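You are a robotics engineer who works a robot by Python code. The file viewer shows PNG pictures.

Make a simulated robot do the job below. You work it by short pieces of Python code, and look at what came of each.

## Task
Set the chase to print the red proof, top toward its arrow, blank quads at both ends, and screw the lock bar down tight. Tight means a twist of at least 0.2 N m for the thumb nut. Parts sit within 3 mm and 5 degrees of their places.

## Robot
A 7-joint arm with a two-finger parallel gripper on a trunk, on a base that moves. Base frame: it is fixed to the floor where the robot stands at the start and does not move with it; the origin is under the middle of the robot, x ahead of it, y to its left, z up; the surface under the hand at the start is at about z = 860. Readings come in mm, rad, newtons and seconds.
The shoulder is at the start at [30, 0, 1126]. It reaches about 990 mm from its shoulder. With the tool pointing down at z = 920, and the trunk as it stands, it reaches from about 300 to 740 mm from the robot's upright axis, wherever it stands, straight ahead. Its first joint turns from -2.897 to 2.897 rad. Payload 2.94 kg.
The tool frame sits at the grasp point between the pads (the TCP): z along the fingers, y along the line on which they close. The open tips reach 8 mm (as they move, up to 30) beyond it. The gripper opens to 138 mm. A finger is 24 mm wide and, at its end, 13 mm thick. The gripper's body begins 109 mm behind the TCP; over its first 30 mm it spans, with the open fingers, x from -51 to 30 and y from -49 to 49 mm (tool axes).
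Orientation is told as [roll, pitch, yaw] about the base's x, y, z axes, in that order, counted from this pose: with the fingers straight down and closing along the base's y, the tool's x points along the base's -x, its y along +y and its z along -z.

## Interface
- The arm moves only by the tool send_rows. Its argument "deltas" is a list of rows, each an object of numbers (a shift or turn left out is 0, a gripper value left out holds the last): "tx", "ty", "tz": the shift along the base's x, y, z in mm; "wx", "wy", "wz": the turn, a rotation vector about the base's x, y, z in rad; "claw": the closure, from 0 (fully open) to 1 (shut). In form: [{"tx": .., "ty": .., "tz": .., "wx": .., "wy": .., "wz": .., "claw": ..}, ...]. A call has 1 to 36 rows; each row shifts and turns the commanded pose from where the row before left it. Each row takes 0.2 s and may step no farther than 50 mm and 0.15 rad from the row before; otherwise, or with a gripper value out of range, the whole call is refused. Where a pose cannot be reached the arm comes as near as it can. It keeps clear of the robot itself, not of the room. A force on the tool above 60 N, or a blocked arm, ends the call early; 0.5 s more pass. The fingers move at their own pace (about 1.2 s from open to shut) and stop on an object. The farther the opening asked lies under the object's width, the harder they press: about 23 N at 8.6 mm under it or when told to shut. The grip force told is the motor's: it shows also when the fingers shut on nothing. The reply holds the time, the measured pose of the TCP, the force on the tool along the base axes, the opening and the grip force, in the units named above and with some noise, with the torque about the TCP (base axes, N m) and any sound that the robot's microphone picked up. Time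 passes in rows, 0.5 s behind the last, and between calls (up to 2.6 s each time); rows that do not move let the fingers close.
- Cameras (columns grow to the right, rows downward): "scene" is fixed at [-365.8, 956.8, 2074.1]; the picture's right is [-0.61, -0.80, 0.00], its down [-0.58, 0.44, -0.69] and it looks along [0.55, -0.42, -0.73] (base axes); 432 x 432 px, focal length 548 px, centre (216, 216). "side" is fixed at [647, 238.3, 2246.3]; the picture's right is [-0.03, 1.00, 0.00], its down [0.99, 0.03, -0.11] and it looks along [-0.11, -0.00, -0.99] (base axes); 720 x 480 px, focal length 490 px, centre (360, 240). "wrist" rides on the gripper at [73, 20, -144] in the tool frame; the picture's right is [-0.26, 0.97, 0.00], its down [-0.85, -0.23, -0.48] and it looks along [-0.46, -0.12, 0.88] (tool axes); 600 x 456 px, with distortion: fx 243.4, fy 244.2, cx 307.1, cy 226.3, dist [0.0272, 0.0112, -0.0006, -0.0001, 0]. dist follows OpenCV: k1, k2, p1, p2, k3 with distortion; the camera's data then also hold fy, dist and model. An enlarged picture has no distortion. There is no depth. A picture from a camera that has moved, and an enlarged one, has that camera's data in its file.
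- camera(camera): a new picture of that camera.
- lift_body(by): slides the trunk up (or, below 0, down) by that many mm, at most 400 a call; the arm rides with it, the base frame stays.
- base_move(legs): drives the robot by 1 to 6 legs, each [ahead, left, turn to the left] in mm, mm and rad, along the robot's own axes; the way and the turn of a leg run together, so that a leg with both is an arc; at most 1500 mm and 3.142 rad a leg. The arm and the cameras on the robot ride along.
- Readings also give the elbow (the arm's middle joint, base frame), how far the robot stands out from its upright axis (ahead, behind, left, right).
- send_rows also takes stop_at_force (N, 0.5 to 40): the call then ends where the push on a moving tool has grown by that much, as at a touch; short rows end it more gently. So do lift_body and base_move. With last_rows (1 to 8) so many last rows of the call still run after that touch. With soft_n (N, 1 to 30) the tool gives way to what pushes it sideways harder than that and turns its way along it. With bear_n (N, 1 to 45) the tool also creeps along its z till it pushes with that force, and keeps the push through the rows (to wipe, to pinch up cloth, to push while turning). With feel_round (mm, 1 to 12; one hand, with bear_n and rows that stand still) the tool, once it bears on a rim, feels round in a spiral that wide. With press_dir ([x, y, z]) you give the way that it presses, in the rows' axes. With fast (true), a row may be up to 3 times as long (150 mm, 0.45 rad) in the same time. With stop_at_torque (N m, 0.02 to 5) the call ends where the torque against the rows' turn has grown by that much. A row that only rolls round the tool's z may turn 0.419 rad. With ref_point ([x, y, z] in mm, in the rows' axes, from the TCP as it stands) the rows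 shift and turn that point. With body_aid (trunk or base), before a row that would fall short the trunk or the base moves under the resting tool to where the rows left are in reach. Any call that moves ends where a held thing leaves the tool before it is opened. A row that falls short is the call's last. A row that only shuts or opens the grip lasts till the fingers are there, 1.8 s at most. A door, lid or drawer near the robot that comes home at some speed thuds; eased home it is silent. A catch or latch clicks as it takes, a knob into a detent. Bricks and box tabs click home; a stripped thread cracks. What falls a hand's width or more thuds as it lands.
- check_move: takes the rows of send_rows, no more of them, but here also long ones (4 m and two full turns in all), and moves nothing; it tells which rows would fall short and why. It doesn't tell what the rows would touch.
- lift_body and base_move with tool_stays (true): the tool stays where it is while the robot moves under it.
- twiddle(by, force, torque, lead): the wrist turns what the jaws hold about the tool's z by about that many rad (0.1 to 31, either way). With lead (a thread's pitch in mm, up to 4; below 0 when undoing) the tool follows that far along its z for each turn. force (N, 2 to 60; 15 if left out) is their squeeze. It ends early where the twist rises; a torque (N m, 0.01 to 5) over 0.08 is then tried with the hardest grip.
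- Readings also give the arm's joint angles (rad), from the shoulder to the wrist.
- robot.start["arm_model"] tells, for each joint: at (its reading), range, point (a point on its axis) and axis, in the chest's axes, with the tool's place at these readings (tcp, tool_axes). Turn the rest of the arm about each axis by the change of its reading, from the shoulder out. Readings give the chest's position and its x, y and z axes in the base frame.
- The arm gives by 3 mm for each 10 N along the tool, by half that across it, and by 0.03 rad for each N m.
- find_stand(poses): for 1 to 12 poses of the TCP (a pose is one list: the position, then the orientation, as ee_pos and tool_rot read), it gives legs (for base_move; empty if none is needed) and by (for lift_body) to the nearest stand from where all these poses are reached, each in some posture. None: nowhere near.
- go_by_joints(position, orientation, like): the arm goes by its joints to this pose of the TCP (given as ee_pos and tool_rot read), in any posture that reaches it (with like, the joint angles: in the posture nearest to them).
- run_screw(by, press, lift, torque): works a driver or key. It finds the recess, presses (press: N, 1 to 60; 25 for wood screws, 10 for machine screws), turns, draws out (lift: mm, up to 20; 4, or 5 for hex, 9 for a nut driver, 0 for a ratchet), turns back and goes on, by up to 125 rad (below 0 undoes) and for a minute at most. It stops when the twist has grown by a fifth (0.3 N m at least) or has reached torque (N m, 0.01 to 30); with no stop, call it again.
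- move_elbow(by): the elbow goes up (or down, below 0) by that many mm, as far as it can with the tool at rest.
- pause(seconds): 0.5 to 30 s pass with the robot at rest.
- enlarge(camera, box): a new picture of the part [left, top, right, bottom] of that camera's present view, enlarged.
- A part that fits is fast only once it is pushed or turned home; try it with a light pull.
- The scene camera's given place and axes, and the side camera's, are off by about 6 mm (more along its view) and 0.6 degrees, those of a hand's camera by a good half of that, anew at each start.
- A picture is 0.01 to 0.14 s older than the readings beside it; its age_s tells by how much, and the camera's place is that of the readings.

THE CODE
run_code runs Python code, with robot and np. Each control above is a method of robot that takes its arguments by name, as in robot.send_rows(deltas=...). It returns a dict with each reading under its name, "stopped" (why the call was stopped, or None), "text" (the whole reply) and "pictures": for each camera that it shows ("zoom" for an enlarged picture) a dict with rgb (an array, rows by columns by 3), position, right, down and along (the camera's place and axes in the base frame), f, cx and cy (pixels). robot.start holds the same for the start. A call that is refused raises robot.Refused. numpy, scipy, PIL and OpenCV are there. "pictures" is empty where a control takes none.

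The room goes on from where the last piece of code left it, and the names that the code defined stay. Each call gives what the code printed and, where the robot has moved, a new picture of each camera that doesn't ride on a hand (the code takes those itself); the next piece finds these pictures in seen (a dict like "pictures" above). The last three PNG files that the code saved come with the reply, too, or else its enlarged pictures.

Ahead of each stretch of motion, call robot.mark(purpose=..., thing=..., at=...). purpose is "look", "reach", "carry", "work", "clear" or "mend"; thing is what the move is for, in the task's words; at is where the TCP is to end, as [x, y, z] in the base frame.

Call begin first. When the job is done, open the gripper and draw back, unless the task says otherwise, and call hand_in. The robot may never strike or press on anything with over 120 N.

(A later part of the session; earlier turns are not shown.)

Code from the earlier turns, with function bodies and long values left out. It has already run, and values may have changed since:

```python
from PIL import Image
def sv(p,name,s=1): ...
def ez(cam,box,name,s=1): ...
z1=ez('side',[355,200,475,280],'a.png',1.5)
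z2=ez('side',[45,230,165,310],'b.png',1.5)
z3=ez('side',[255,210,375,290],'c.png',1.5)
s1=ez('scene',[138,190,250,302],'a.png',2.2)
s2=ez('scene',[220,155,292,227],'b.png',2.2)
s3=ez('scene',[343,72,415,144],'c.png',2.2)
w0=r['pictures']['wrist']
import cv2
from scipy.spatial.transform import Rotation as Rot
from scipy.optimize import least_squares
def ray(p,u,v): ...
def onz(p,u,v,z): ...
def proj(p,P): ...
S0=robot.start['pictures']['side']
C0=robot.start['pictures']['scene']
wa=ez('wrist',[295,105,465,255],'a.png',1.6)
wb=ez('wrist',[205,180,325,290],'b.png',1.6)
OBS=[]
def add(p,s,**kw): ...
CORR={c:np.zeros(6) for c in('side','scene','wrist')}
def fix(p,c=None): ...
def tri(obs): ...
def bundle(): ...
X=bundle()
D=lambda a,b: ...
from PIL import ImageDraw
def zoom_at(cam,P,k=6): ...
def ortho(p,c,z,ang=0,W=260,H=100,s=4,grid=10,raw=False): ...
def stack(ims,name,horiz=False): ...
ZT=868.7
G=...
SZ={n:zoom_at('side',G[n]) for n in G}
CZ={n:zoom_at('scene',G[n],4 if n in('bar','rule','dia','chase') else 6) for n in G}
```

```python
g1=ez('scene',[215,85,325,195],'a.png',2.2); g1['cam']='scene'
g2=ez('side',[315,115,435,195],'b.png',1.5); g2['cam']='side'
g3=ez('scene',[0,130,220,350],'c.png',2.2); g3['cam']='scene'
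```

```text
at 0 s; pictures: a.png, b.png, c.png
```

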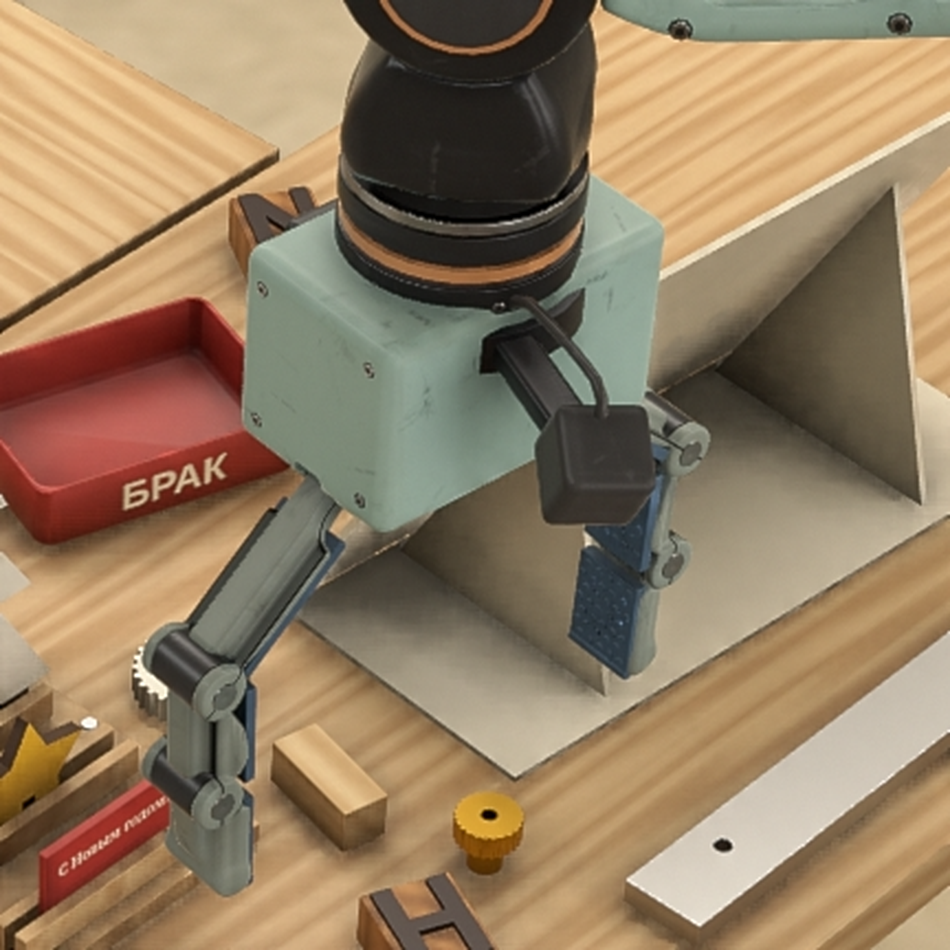

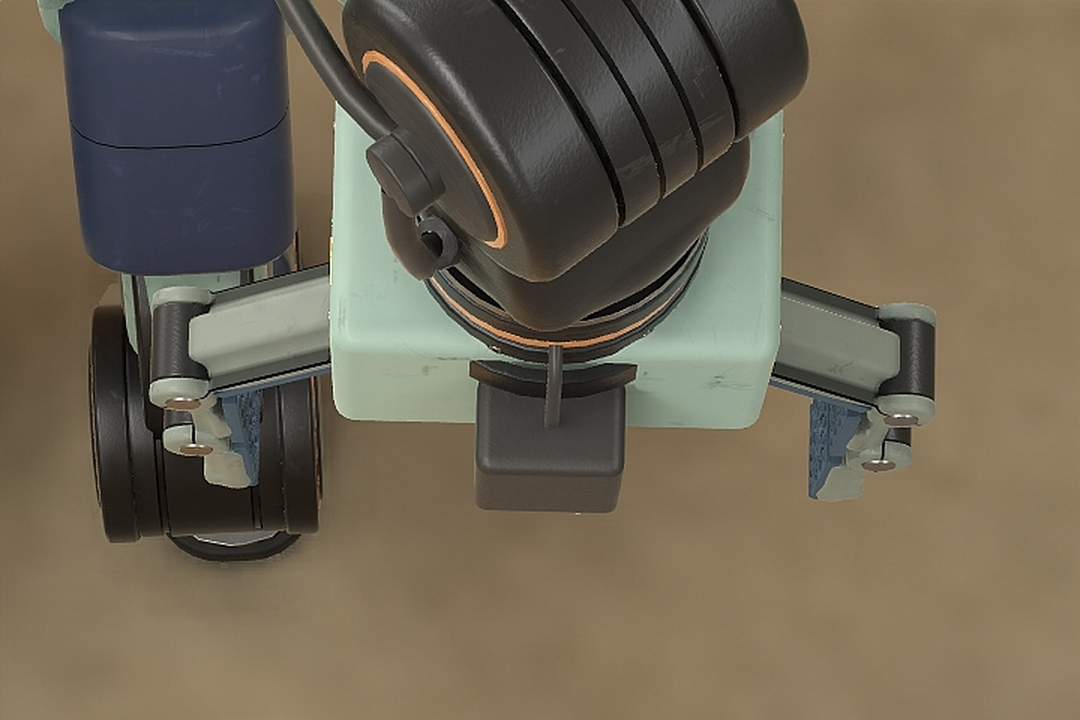

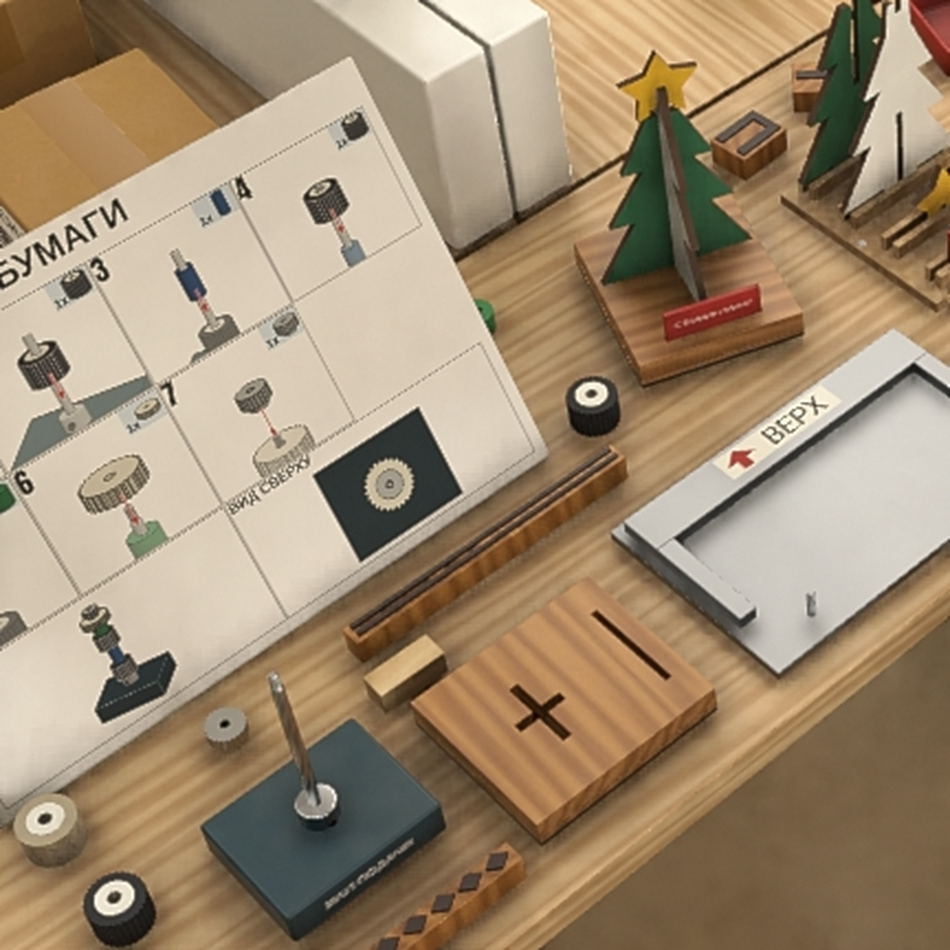

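```python
S=fix(S0);C=fix(C0);g=fix(g3)
print('shaft',tri([(S,577.8,223.9),(g,275/2.2,676/2.2)]))
print('board top',tri([(S,473,362),(g,352/2.2,57/2.2)]),'bottom',tri([(S,461.3,294),(g,548/2.2,456/2.2)]),onz(S,609,278,ZT+5))
print('tree',tri([(S,406,327),(g,654/2.2,50/2.2)]))
pc=tri([(S,144.5,276),(C,327,98)]); print('card',pc,onz(S,266,273,pc[2]),onz(S,170,315,ZT+5),onz(S,277,313,ZT+5), 'foot',onz(S,172,268,ZT+3),onz(S,277,266,ZT+3))
print('rack white',tri([(S,335,317),(g,893/2.2,0/2.2)]),'green',tri([(S,336,335),(C,199,128)]))
print('knee',onz(S,262,142,500),'foot',onz(S,275,176,30),'torso',onz(S,290,104,850))
# fingers in the scene zoom
T0=np.array(robot.start['ee_pos'])
print('pad tip corner R(+x)',onz(fix(g2),258/1.5,486/1.5,T0[2]-8)-T0,'L',onz(fix(g2),808/1.5,497/1.5,T0[2]-8)-T0, 'outer',onz(fix(g2),204/1.5,484/1.5,T0[2]-4)-T0,onz(fix(g2),862/1.5,497/1.5,T0[2]-4)-T0)
d=np.radians
def pose(n,yaw,z=905): return [float(G[n][0]),float(G[n][1]),z,0,0,float(d(yaw))]
for names in (['rule','chase'],['rule','chase','I','G'],['rule','chase','I','G','A','q2','dia'],['rule','chase','q2','dia','A','H','K','q1','bar'],['chase','nut2','bar']):
    r=robot.find_stand(poses=[pose(n,98 if n not in('I','nut2') else -25) for n in names]); print(names,r['text'])
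```

```text
shaft [ 444.98  773.66 1031.41]
board top [ 790.6   509.81 1102.31] bottom [624.53 515.16 869.81] [569.88 925.8  873.7 ]
tree [ 710.43  347.08 1082.17]
card [ 611.17 -289.31 1024.78] [ 586.2    -2.96 1024.78] [ 701.82 -293.63  873.7 ] [689.09   3.11 873.7 ] foot [ 571.3  -297.98  871.7 ] [558.58  -3.03 871.7 ]
rack white [ 688.98  173.6  1055.27] green [ 731.51  174.51 1037.05]
knee [  80.37 -143.45  500.  ] foot [  89.67 -177.78   30.  ] torso [ 74.98  10.41 850.  ]
pad tip corner R(+x) [  7.67 -66.65  -8.  ] L [ 7.27 70.63 -8.  ] outer [  8.54 -79.92  -4.  ] [ 8.03 83.71 -4.  ]
['rule', 'chase'] legs: [[150.0, 225.0, 0.0]]
by: 0.0
['rule', 'chase', 'I', 'G'] legs: [[375.0, 150.0, 0.0]]
by: -200.0
['rule', 'chase', 'I', 'G', 'A', 'q2', 'dia'] legs: [[375.0, 225.0, 0.0], [0.0, 0.0, 1.047]]
by: -200.0
['rule', 'chase', 'q2', 'dia', 'A', 'H', 'K', 'q1', 'bar'] legs: [[75.0, 300.0, 0.0]]
by: 0.0
['chase', 'nut2', 'bar'] legs: [[225.0, -75.0, 0.0]]
by: -100.0
at 0 s; pictures: scene, side
```

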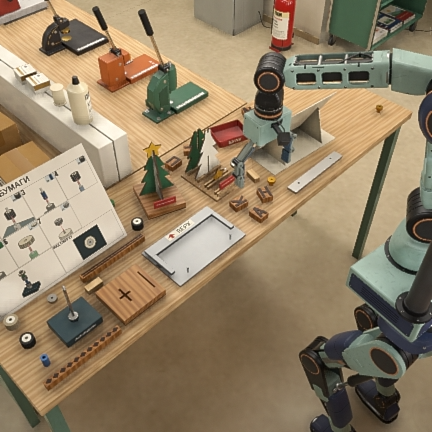

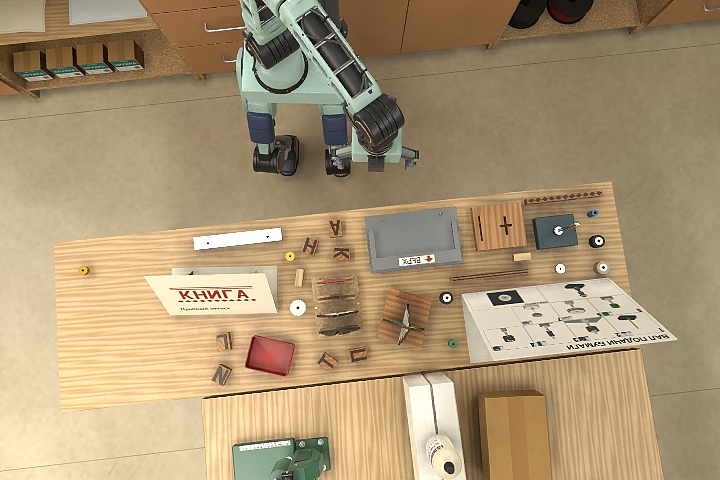

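```python
for i in range(4):
    r=robot.camera(camera='wrist'); p=r['pictures']['wrist']; print([list(np.round(p[k],4)) for k in('position','right','along')], list(r.keys()))
ims=[ortho(SZ['H'],(X['H1']+X['H2']+X['H3']+X['H4'])/4,891,d(-16.4),60,60,6,5),ortho(SZ['K'],(X['K1']+X['K2']+X['K3']+X['K4'])/4,891,d(-91.6),60,60,6,5),ortho(SZ['I'],G['I']+[1,0,0],891,d(-24.7),60,60,6,5)]
stack(ims,'a.png',True)
ortho(SZ['q2'],G['q2'],887,d(8),160,120,5).save('b.png')
k=ez('scene',[252,150,432,432],'c.png',1.6); k['cam']='scene'
```

```text
[[np.float64(274.1), np.float64(276.0), np.float64(1324.6)], [np.float64(0.2605), np.float64(0.9655), np.float64(-0.0006)], [np.float64(0.4601), np.float64(-0.1247), np.float64(-0.8791)]] ['stopped', 'text', 'taken', 'pictures']
[[np.float64(274.1), np.float64(276.0), np.float64(1324.6)], [np.float64(0.2605), np.float64(0.9655), np.float64(-0.0006)], [np.float64(0.4601), np.float64(-0.1247), np.float64(-0.8791)]] ['stopped', 'text', 'taken', 'pictures']
[[np.float64(274.1), np.float64(276.0), np.float64(1324.6)], [np.float64(0.2605), np.float64(0.9655), np.float64(-0.0006)], [np.float64(0.4601), np.float64(-0.1247), np.float64(-0.8791)]] ['stopped', 'text', 'taken', 'pictures']
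[[np.float64(274.1), np.float64(276.0), np.float64(1324.6)], [np.float64(0.2605), np.float64(0.9655), np.float64(-0.0006)], [np.float64(0.4601), np.float64(-0.1247), np.float64(-0.8791)]] ['stopped', 'text', 'taken', 'pictures']
at 0 s; pictures: a.png, b.png, c.png
```

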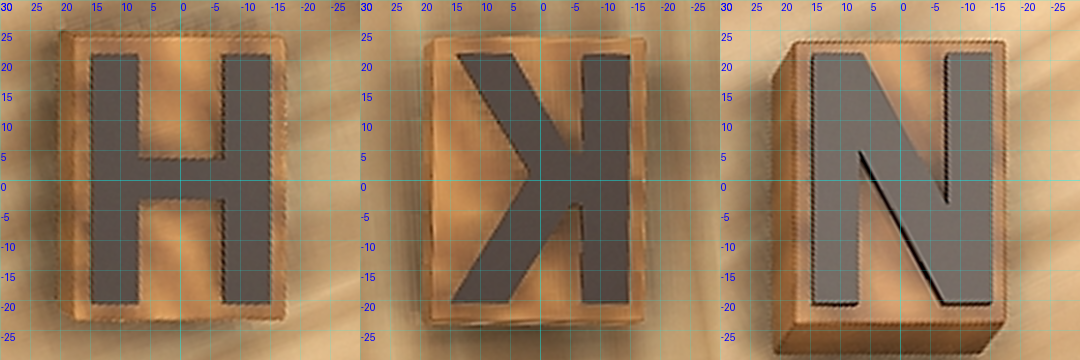

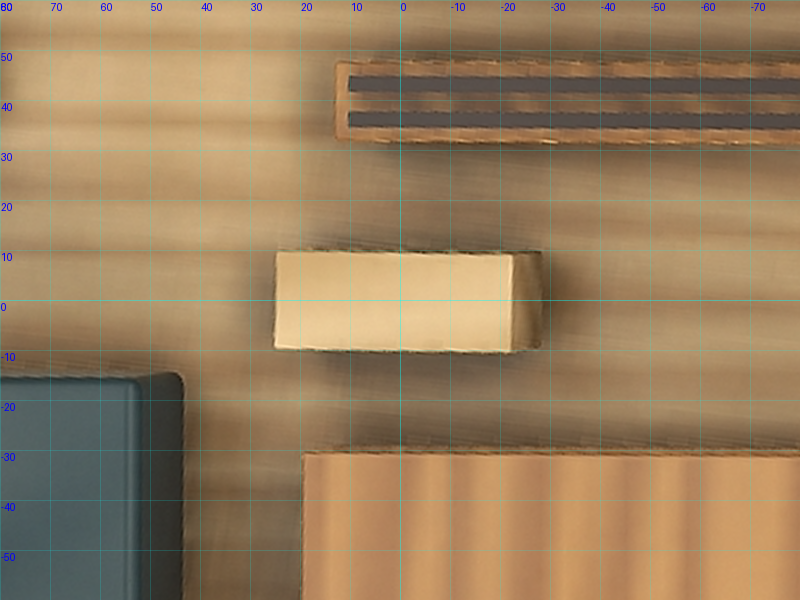

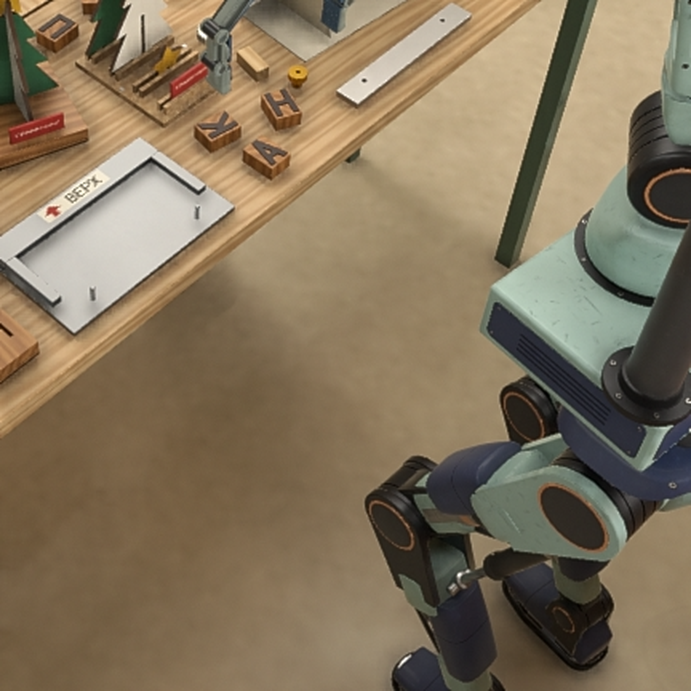

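```python
robot.mark(purpose='reach',thing='double rule',at=[570,590,908])
r=robot.base_move(legs=[[175,30,0]]); print(r['text']); LAST=r
w1=robot.camera(camera='wrist')['pictures']['wrist']; w1['cam']='wrist'; sv(w1,'a.png',1.6)
print({k:v for k,v in w1.items() if k!='rgb'})
```

```text
time: 2.8
ee_pos: [522.2, 286.2, 1180.4]
tool_rot: [0.001, 0.002, 0.001]
wrist_force: [-0.7, -0.2, 0.1]
moment: [0.01, 0.03, -0.02]
width: 137.8
gripper_force: 0.0
joint angles: [-0.297, 0.073, 0.405, 1.689, -0.03, 1.386, 0.705]
elbow: [254.8, 59.2, 1481.4]
trunk travel left (down, up): [-347.0, 107.0]
robot x, y, heading: [174.7, 30.3, -0.005]
stands out: [400.0, 283.0, 349.0, 283.0]
chest position: [172.9, 30.2, 1126.3]
chest axes: [[1.0, -0.0017, -0.0003], [0.0017, 1.0, -0.0001], [0.0003, 0.0001, 1.0]]
{'position': array([ 449.9,  305. , 1324.2]), 'right': array([0.26, 0.96, 0.  ]), 'down': array([ 0.85, -0.23,  0.47]), 'along': array([ 0.46, -0.12, -0.88]), 'f': 243.4, 'cx': 307.1, 'cy': 226.3, 'fy': 244.2, 'dist': array([ 0.03,  0.01, -0.  , -0.  ,  0.  ]), 'model': 'radial', 'age_s': 0.04, 'cam': 'wrist'}
at 3 s; pictures: scene, side, a.png
```

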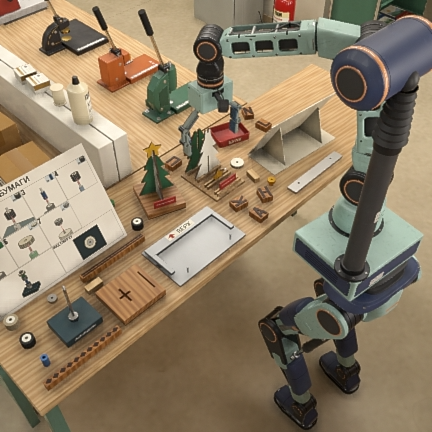

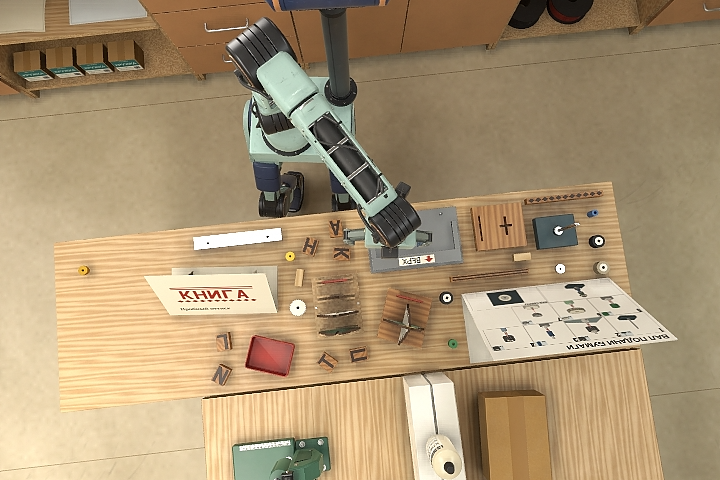

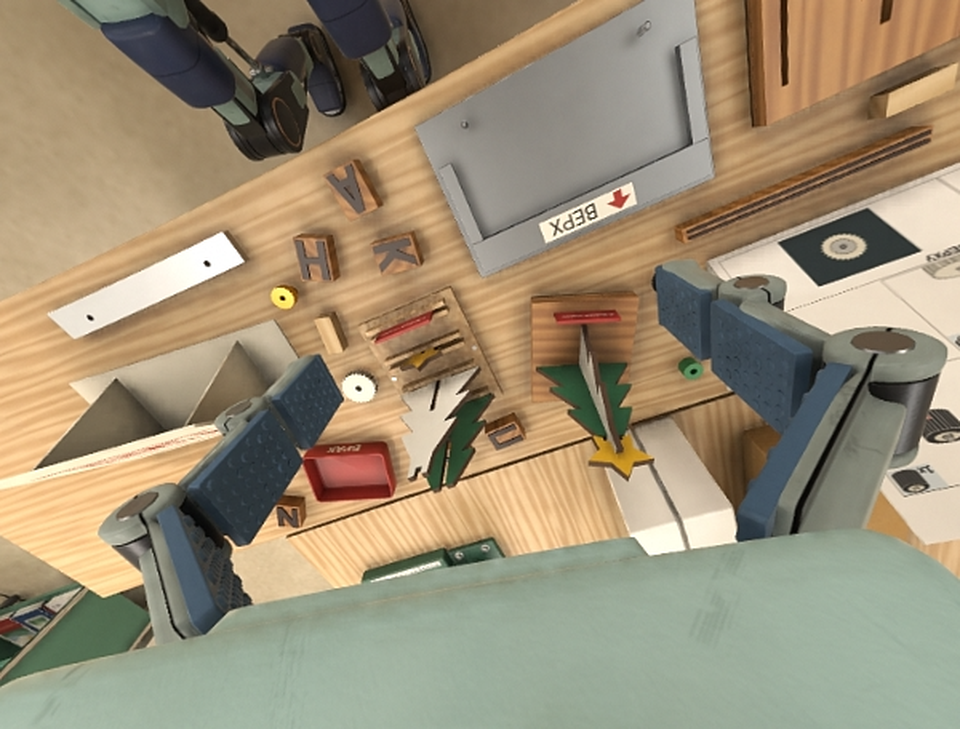

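```python
for p in (w0,wa,wb): p['shot']=0
w1['shot']=1
SHOT={0:(robot.start,w0),1:(LAST,w1)}
def wz(box,name=None,s=1.6):
    z=robot.enlarge(camera='wrist',box=[int(b) for b in box])['pictures']['zoom']; z['cam']='wrist'; z['shot']=max(SHOT)
    if name: sv(z,name,s)
    return z
wc=wz([250,0,460,175],'a.png',1.8)
wd=wz([160,95,280,225],'b.png',1.8)
f1=wz([130,210,230,286]); f2=wz([395,155,495,231])
stack([Image.fromarray(f['rgb']) for f in(f1,f2)],'c.png',True); print(f1['rgb'].shape,f2['rgb'].shape)
```

```text
(453, 600, 3) (453, 600, 3)
at 3 s; pictures: a.png, b.png, c.png
```

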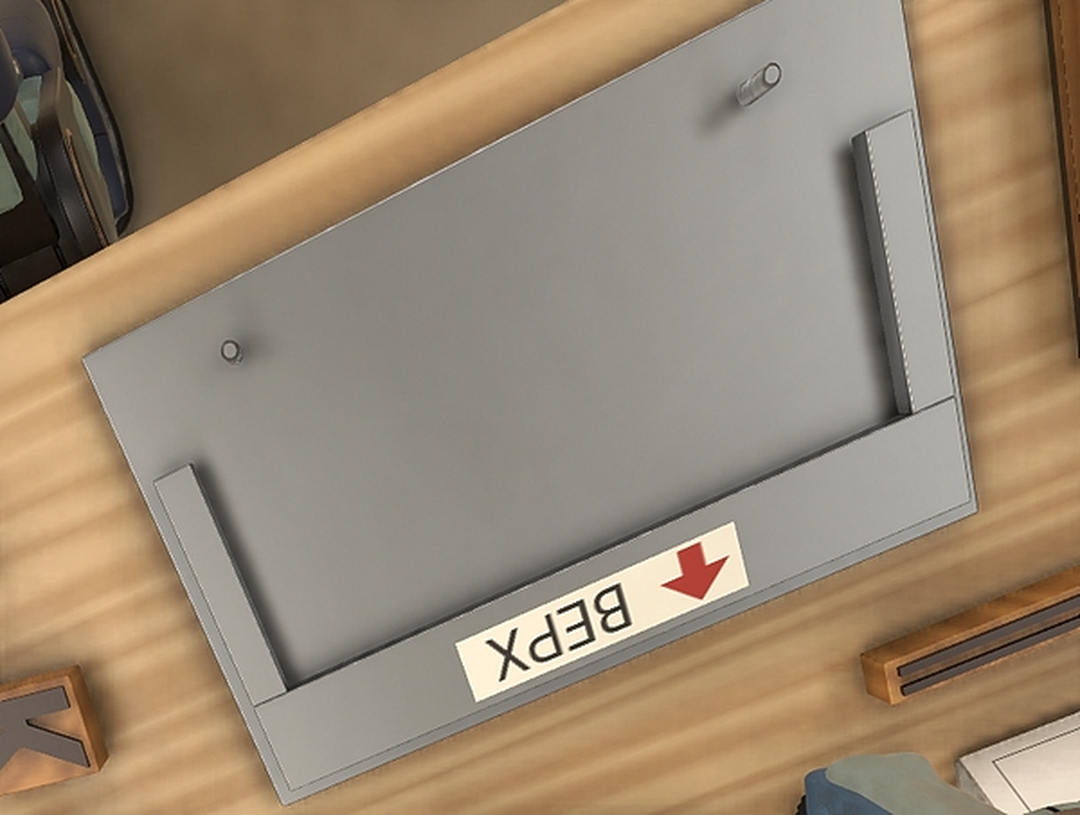

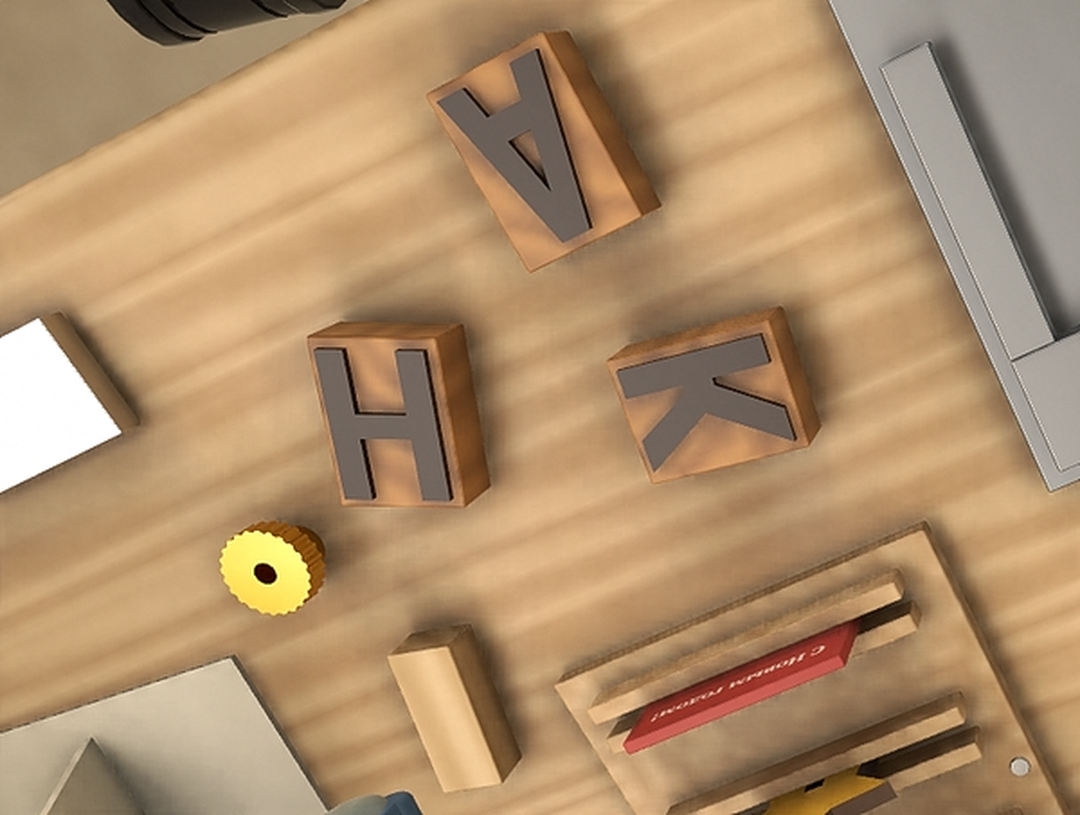

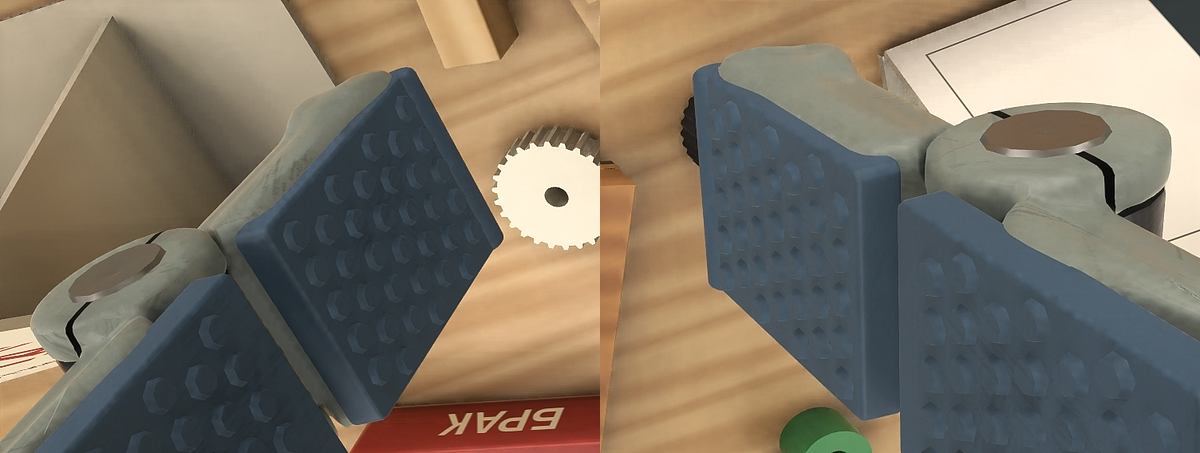

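```python
add(wc,1.8,pNR=(81,360),pFL=(977,512),rRo=(154,483),rRi=(191,464),rLi=(865,133),rLo=(911,110),cR=(286,692),cL=(914,413),sR=(230,350),sL=(771,73),arrow=(703,600),lab1=(455,645),lab2=(477,702))
add(wd,1.8,n1=(265,573),A1=(426,97),A2=(541,32),A3=(642,216),A4=(531,271),H1=(307,338),H2=(436,338),H3=(464,507),H4=(343,506),K1=(608,361),K2=(768,320),K3=(808,447),K4=(653,483),q11=(389,656),q12=(449,644),q13=(503,785),q14=(446,792),A2b=(569,31),H2b=(462,324),K2b=(781,306),q12b=(470,625),rRo=(880,67),rRi=(929,42),cR=(1055,342))
PADOBS=[(f1,(411,66),(1,-1,0)),(f1,(506,239),(-1,-1,0)),(f1,(263,230),(1,-1,1)),(f1,(385,419),(-1,-1,1)),(f2,(92,66),(1,1,0)),(f2,(108,286),(-1,1,0)),(f2,(255,169),(1,1,1)),(f2,(261,422),(-1,1,1))]
R0=np.diag([-1.,1,-1])
def Rtool(rpy): return Rot.from_euler('xyz',rpy).as_matrix()@R0
def Mcam(p): return Rot.from_matrix(np.array([p['right'],p['down'],p['along']]).T).as_matrix()
def nominal():
    ts=[];Rs=[]
    for r,p in SHOT.values():
        R=Rtool(r['tool_rot']); ts.append(R.T@(p['position']-r['ee_pos'])); Rs.append(R.T@Mcam(p))
    return np.clip(np.mean(ts,0),[72.5,19.5,-144.5],[73.5,20.5,-143.5]),Rot.from_matrix(Rs).mean().as_matrix()
def toolpose(i):
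    tn,Rn=NOM; r,p=SHOT[i]
    Ra=Rtool(r['tool_rot']); Rb=Mcam(p)@Rn.T
    return (np.array(r['ee_pos'])+p['position']-Rb@tn)/2, Rot.from_matrix([Ra,Rb]).mean().as_matrix()
NOM=nominal(); print(NOM)
HE0=(NOM[0].copy(),NOM[1].copy()); DSHOT={}
def place(p,t,M):
    q=dict(p); q['position']=t; q['right'],q['down'],q['along']=M.T; return q
def intool(p,c=None):
    c=CORR['wrist'] if c is None else c
    return place(p,HE0[0]+HE0[1]@c[:3],HE0[1]@Rot.from_rotvec(c[3:]).as_matrix())
def tp(i,ds=None):
    t,R=toolpose(i); ds=DSHOT.get(i,np.zeros(6)) if ds is None else ds
    return t+ds[:3],Rot.from_rotvec(ds[3:]).as_matrix()@R
def fix(p,c=None,ds=None):
    c=CORR[p['cam']] if c is None else c
    if p['cam']=='wrist':
        t,R=tp(p.get('shot',max(SHOT)),ds)
        return place(p,t+R@(HE0[0]+HE0[1]@c[:3]),R@HE0[1]@Rot.from_rotvec(c[3:]).as_matrix())
    M=Mcam(p); return place(p,p['position']+M@c[:3],M@Rot.from_rotvec(c[3:]).as_matrix())
PLANES=[['pNR','pNL','pFL'],['rRo','rRi','rLi','rLo','cR','cL'],['n1','n2'],['sR','sL'],[a+b for a in 'AHK' for b in '1234'],['A2b','H2b','K2b','q12b'],['q11','q12','q13','q14']]
OBS[:]=[o for o in OBS if not(o[0]=='arrow' and o[1] is s1)]
def bundle():
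    names=sorted({o[0] for o in OBS}); cams=list(CORR); sh=sorted({o[1]['shot'] for o in OBS if o[1]['cam']=='wrist'})
    ps=sorted({o[0]['shot'] for o in PADOBS})
    X0=np.array([tri([(fix(p),u,v) for n,p,u,v in OBS if n==m]) for m in names])
    n0=18+6*len(sh); n1=n0+2+2*len(ps)
    def res(x):
        c={k:x[6*i:6*i+6] for i,k in enumerate(cams)}; ds={k:x[18+6*i:24+6*i] for i,k in enumerate(sh)}
        X=dict(zip(names,x[n1:].reshape(-1,3))); r=[]; cache={}
        for n,p,u,v in OBS:
            if id(p) not in cache: cache[id(p)]=fix(p,c[p['cam']],ds.get(p.get('shot')))
            r+=list((proj(cache[id(p)],X[n])-[u,v])/p.get('sig',0.6))
        hx,ln=x[n0:n0+2]; pp=dict(zip(ps,x[n0+2:n1].reshape(-1,2)))
        for p,uv,(a,b,e) in PADOBS:
            zt,dw=pp[p['shot']]
            r+=list((proj(intool(p,c['wrist']),[a*hx,b*(SHOT[p['shot']][0]['width']+dw)/2,zt-e*ln])-uv)/2.5)
        for k in ps: r.append(pp[k][1]/0.5)
        r.append((pp[1][0]-8)/0.6)
        for k in cams:
            s=0.55 if k=='wrist' else 1
            r+=list(c[k][:3]/(s*np.array([4,4,7])))+list(c[k][3:]/(s*0.007))
        for k in sh: r+=list(ds[k][:3]/0.3)+list(ds[k][3:]/0.0014)
        for g in PLANES:
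            zz=np.array([X[n][2] for n in g]); r+=list((zz-zz.mean())/0.1)
        return np.array(r)
    x0=np.r_[np.concatenate([CORR[k] for k in cams]),np.concatenate([DSHOT.get(k,np.zeros(6)) for k in sh]),12,30,np.concatenate([[8 if k==1 else 29,0] for k in ps]),X0.ravel()]
    s=least_squares(res,x0,x_scale='jac',loss='soft_l1',f_scale=2,max_nfev=25)
    for i,k in enumerate(cams): CORR[k]=s.x[6*i:6*i+6]; print(k,CORR[k][:3],np.degrees(CORR[k][3:]))
    for i,k in enumerate(sh): DSHOT[k]=s.x[18+6*i:24+6*i]; print('shot',k,DSHOT[k][:3],DSHOT[k][3:]*1000)
    print('pads',s.x[n0:n1]); print('rms',np.sqrt(np.mean(s.fun**2)),np.abs(s.fun).max())
    return dict(zip(names,s.x[n1:].reshape(-1,3)))
X=bundle()
for n in X: print(n,X[n])
print('inner',D('cR','cL'),D('rRi','rLi'),'rail',D('cR','rRi'),D('cL','rLi'),'studs',D('sR','sL'))
for a in('A','H','K','q1'): print(a,[D(a+str(i+1),a+str((i+1)%4+1)) for i in range(4)])
```

```text
(array([  73.36,   19.5 , -143.83]), array([[-0.26, -0.85, -0.46],
       [ 0.96, -0.23, -0.13],
       [ 0.  , -0.48,  0.88]]))
side [-4.55 -2.19 -4.34] [ 0.08 -0.14  0.19]
scene [ 2.31  1.03 -8.85] [-0.22  0.21  0.11]
wrist [ 3.7   4.37 10.23] [ 0.17 -0.26  0.08]
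shot 0 [ 0.17 -0.08  0.07] [-0.14 -0.94 -0.5 ]
shot 1 [-0.14  0.11 -0.08] [-0.78  0.47  0.12]
pads [11.83 33.35  8.04  0.03]
rms 0.7768155054610218 3.5634844918912676
A1 [435.04 135.19 879.2 ]
A2 [429.83 170.22 879.23]
A2b [429.68 170.14 858.44]
A3 [476.61 177.22 879.16]
A4 [481.68 142.41 879.16]
H1 [481.02  75.56 879.16]
H2 [490.69 109.99 879.22]
H2b [490.71 109.52 858.45]
H3 [536.47  96.25 879.21]
H4 [526.43  62.02 879.19]
K1 [509.27 152.69 879.21]
K2 [510.48 200.01 879.2 ]
K2b [510.5  199.81 858.45]
K3 [546.08 198.59 879.19]
K4 [544.39 151.47 879.17]
arrow [545.59 422.04 878.38]
cL [506.5  494.72 877.33]
cR [537.2  273.54 877.32]
lab1 [537.15 335.82 878.66]
lab2 [558.9  338.95 878.16]
n1 [538.52  31.4  881.79]
n2 [ 591.16 -547.27  881.79]
pFL [544.37 520.17 865.68]
pNL [383.01 497.98 865.72]
pNR [418.85 237.28 865.7 ]
q11 [573.08  51.38 877.11]
q12 [574.79  71.12 877.13]
q12b [575.07  70.52 858.44]
q13 [622.34  66.12 877.15]
q14 [620.42  46.76 877.1 ]
rLi [427.39 483.85 877.32]
rLo [425.57 497.22 877.3 ]
rRi [457.84 263.01 877.32]
rRo [459.65 249.66 877.3 ]
sL [407.79 454.3  888.5 ]
sR [431.07 285.96 888.51]
inner 223.3 222.94 rail 80.06 79.86 studs 169.94
A [35.42, 47.3, 35.18, 47.19]
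H [35.76, 47.8, 35.67, 47.38]
K [47.34, 35.63, 47.15, 35.14]
q1 [19.81, 47.82, 19.46, 47.56]
at 3 s; pictures: none, as the robot has not moved
```

```python
ZT=858.5
HT=dict(A=21,H=21,K=21,G=21,I=21,q1=19,q2=19,nut1=23,nut2=23,bar=10,rule=21,dia=21,chase=19)
PX=dict(A=(336,228),H=(310,246),K=(342,254),G=(223,342),I=(221,375.4),q1=(299,278),q2=(522.5,257),nut1=(290,256),nut2=(83,270),bar=(238,239),rule=(490,275),dia=(565,197),chase=(412,240))
def regrid():
    for n in PX: G[n]=onz(fix(S0),*PX[n],ZT+HT[n])
regrid(); print(G['rule'])
def claw(w): return float(np.clip(1-w/138,0,1))
def Rz(a): return Rot.from_rotvec([0,0,a]).as_matrix()
def yaw_of(R): M=R@R0.T; return np.arctan2(M[1,0]-M[0,1],M[0,0]+M[1,1])
def snap(r):
    global LAST,NOM
    LAST=r; p=robot.camera(camera='wrist')['pictures']['wrist']; p['cam']='wrist'; p['shot']=max(SHOT)+1
    SHOT[p['shot']]=(r,p); NOM=nominal(); return p
def cur(): return tp(max(SHOT))
def brief(r):
    t,R=cur(); print('t',r['time'],'tcp',t,'rpy(deg)',np.degrees(Rot.from_matrix(R@R0.T).as_euler('xyz')),'F',r['wrist_force'],'M',r['moment'],'w',r['width'],'gf',r['gripper_force'],'stop',r['stopped'])
    for l in r['text'].split('\n'):
        if l.split(':')[0] not in('time','ee_pos','tool_rot','wrist_force','moment','width','gripper_force','trunk travel left (down, up)','robot x, y, heading','stands out','chest position','chest axes'): print('  ',l)
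ST=dict(yaw=0.0,claw=0.0)
def curve(pts,rad):
    pts=[np.array(p,float) for p in pts]; out=[pts[0]]
    for i in range(1,len(pts)-1):
        a,b,c=pts[i-1:i+2]; la,lc=np.linalg.norm(a-b),np.linalg.norm(c-b); rr=rad[i-1] if np.ndim(rad) else rad
        p0=b+(a-b)*min(rr/la,0.5); p2=b+(c-b)*min(rr/lc,0.5)
        out+=[(1-t)**2*p0+2*t*(1-t)*b+t*t*p2 for t in np.linspace(0,1,15)]
    out=np.array(out+[pts[-1]]); s=np.r_[0,np.cumsum(np.linalg.norm(np.diff(out,axis=0),axis=1)+1e-9)]
    u=np.linspace(0,s[-1],801); return np.stack([np.interp(u,s,out[:,k]) for k in range(3)],1)
def plan(wps,yaw=None,w=None,rad=50,ywin=(0,1),cwin=(0,0.7),v=46,ramp=2.5,start=None,level=True):
    t0,Rc=cur() if start is None else start
    y0=yaw_of(Rc); y0+=2*np.pi*np.round((ST['yaw']-y0)/2/np.pi); y1=y0 if yaw is None else yaw
    tilt=Rot.from_matrix(Rc@(Rz(y0)@R0).T).as_rotvec()*(1 if level else 0)
    P=curve([t0]+list(wps),rad); s=np.linspace(0,1,len(P))
    f=np.clip((s-ywin[0])/(ywin[1]-ywin[0]),0,1); f=0.5*f+0.5*f*f*(3-2*f); Y=y0+(y1-y0)*f
    m=np.r_[0,np.cumsum(((np.linalg.norm(np.diff(P,axis=0),axis=1)/v)**4+(np.abs(np.diff(Y))/0.146)**4)**.25+1e-9)]
    N=max(2,int(np.ceil(m[-1]+ramp))); rp=min(ramp,N/2); tt=np.linspace(0,N,N*50+1)
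    vel=np.clip(np.minimum(tt,N-tt)/rp,0,1); cs=np.r_[0,np.cumsum((vel[1:]+vel[:-1])/2)]; cs=cs[::50]/cs[-1]*m[-1]
    sk=np.interp(cs,m,s); Pk=np.stack([np.interp(sk,s,P[:,k]) for k in range(3)],1); Yk=np.interp(sk,s,Y)
    Rk=[Rot.from_rotvec(tilt*(1-a)).as_matrix()@Rz(y) for a,y in zip(sk,Yk)]
    c0=ST['claw']; c1=c0 if w is None else claw(w); rows=[]
    for k in range(1,N+1):
        dp=Pk[k]-Pk[k-1]; dw=Rot.from_matrix(Rk[k]@Rk[k-1].T).as_rotvec()
        row=dict(zip(('tx','ty','tz','wx','wy','wz'),map(float,np.r_[dp,dw])))
        if w is not None and sk[k]>cwin[0]: row['claw']=float(c0+(c1-c0)*np.clip((sk[k]-cwin[0])/(cwin[1]-cwin[0]),0,1)) if abs(c1-c0)>0.35 else c1
        rows.append(row)
    return rows,y1,c1
def run(rows,y1=None,c1=None,quiet=False,**kw):
    n=int(np.ceil(len(rows)/36))
    for ch in np.array_split(np.arange(len(rows)),n):
        r=robot.send_rows(deltas=[rows[i] for i in ch],**kw)
        if r['stopped']: break
    if y1 is not None: ST['yaw']=y1
    cl=[q['claw'] for q in rows if 'claw' in q]
    if cl: ST['claw']=cl[-1]
    r.pop('pictures',None); p=snap(r)
    if not quiet: print(len(rows),'rows',end=' '); brief(r)
    return p
TA=np.arctan2(X['cR'][0]-X['cL'][0],X['cL'][1]-X['cR'][1]); print('chase angle',np.degrees(TA))
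h=G['rule'].copy(); h[2]=942
pl=plan([h+[-8,-25,95],h],TA-np.pi/2,32,rad=90,ywin=(0,0.9))
print(len(pl[0]),robot.check_move(deltas=pl[0])['text'])
```

```text
[577.88 591.3  879.5 ]
chase angle 7.901699902419087
15 every row is in reach
at 3 s; pictures: scene, side
```

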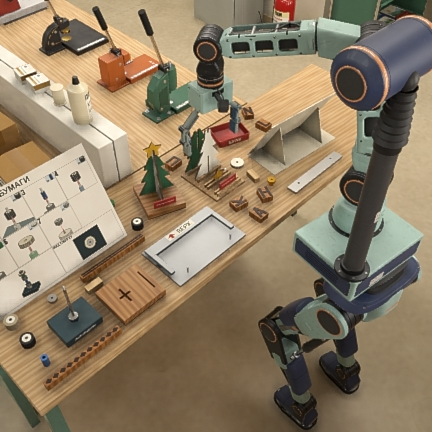

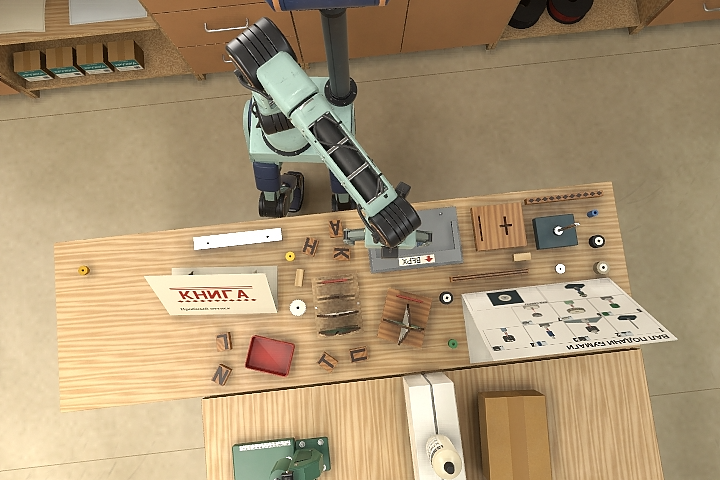

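```python
robot.mark(purpose='reach',thing='double rule',at=[578,591,901])
w=run(*pl); sv(w,'a.png',1.6)
we=wz([200,130,440,312],'b.png',1.8)
```

```text
15 rows t 6.2 tcp [578.09 590.18 941.77] rpy(deg) [  0.15  -0.35 -82.29] F [-0.3, -0.4, -0.8] M [0.01, 0.01, -0.01] w 32.2 gf 0.1 stop None
   joint angles: [-0.925, 1.051, 0.155, 0.805, -0.147, 1.299, 2.477]
   elbow: [397.5, 296.5, 1276.1]
   joints allow a turn about the tool's z of: [0.698, -5.76]
at 6 s; pictures: scene, side, a.png, b.png
```

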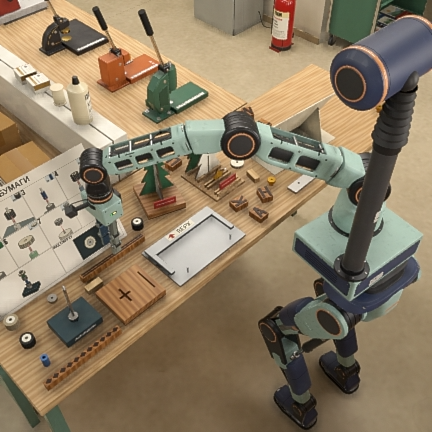

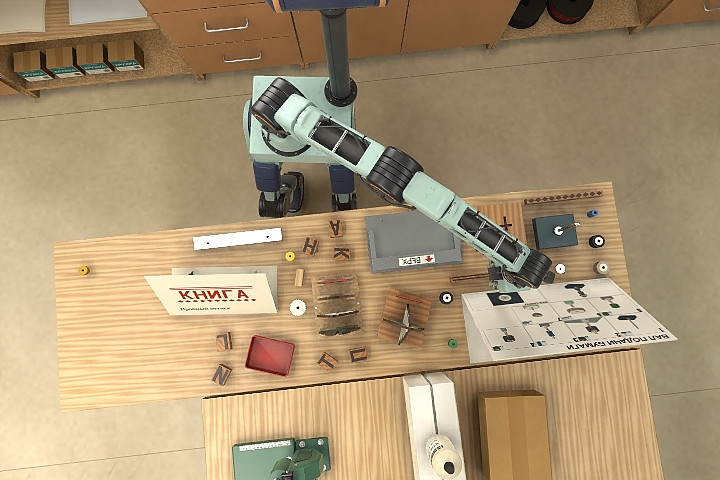

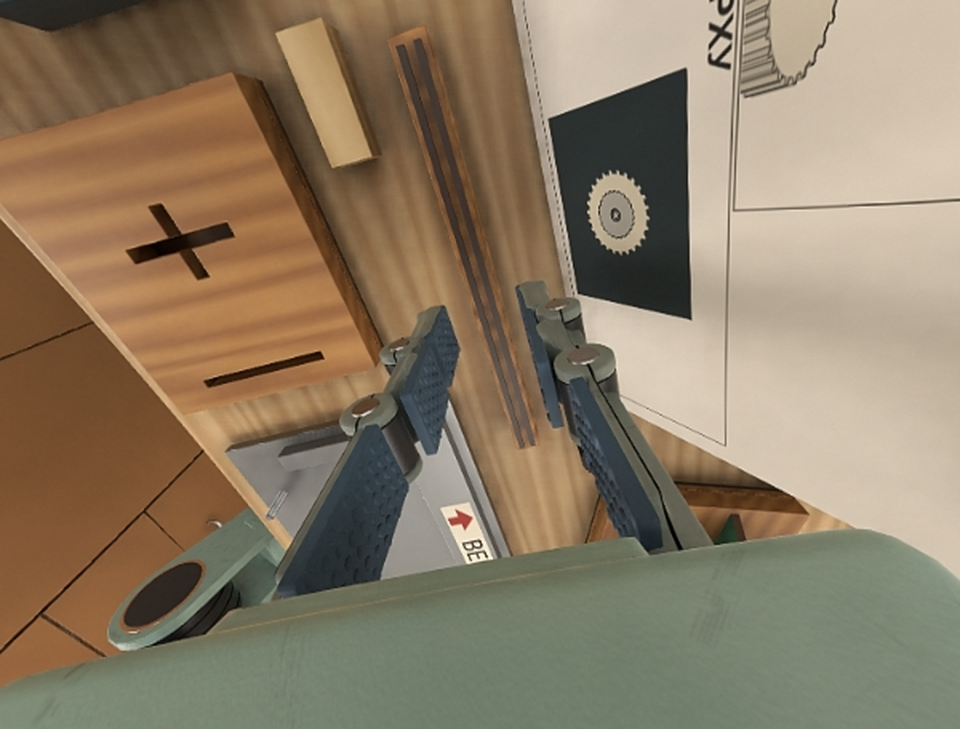

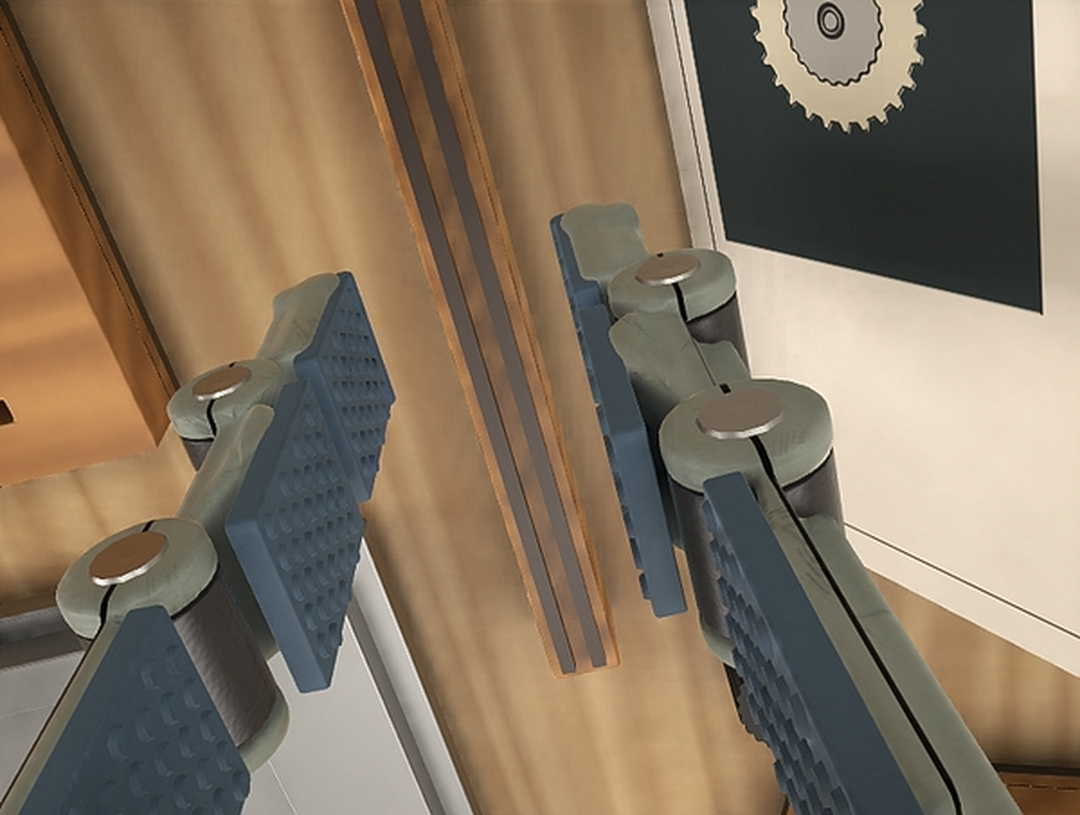

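```python
wf=wz([130,0,290,122],'a.png',1.8)
wg=wz([240,160,360,290],'b.png',1.8)
wh=wz([130,240,330,370],'c.png',1.8)
```

```text
at 6 s; pictures: a.png, b.png, c.png
```

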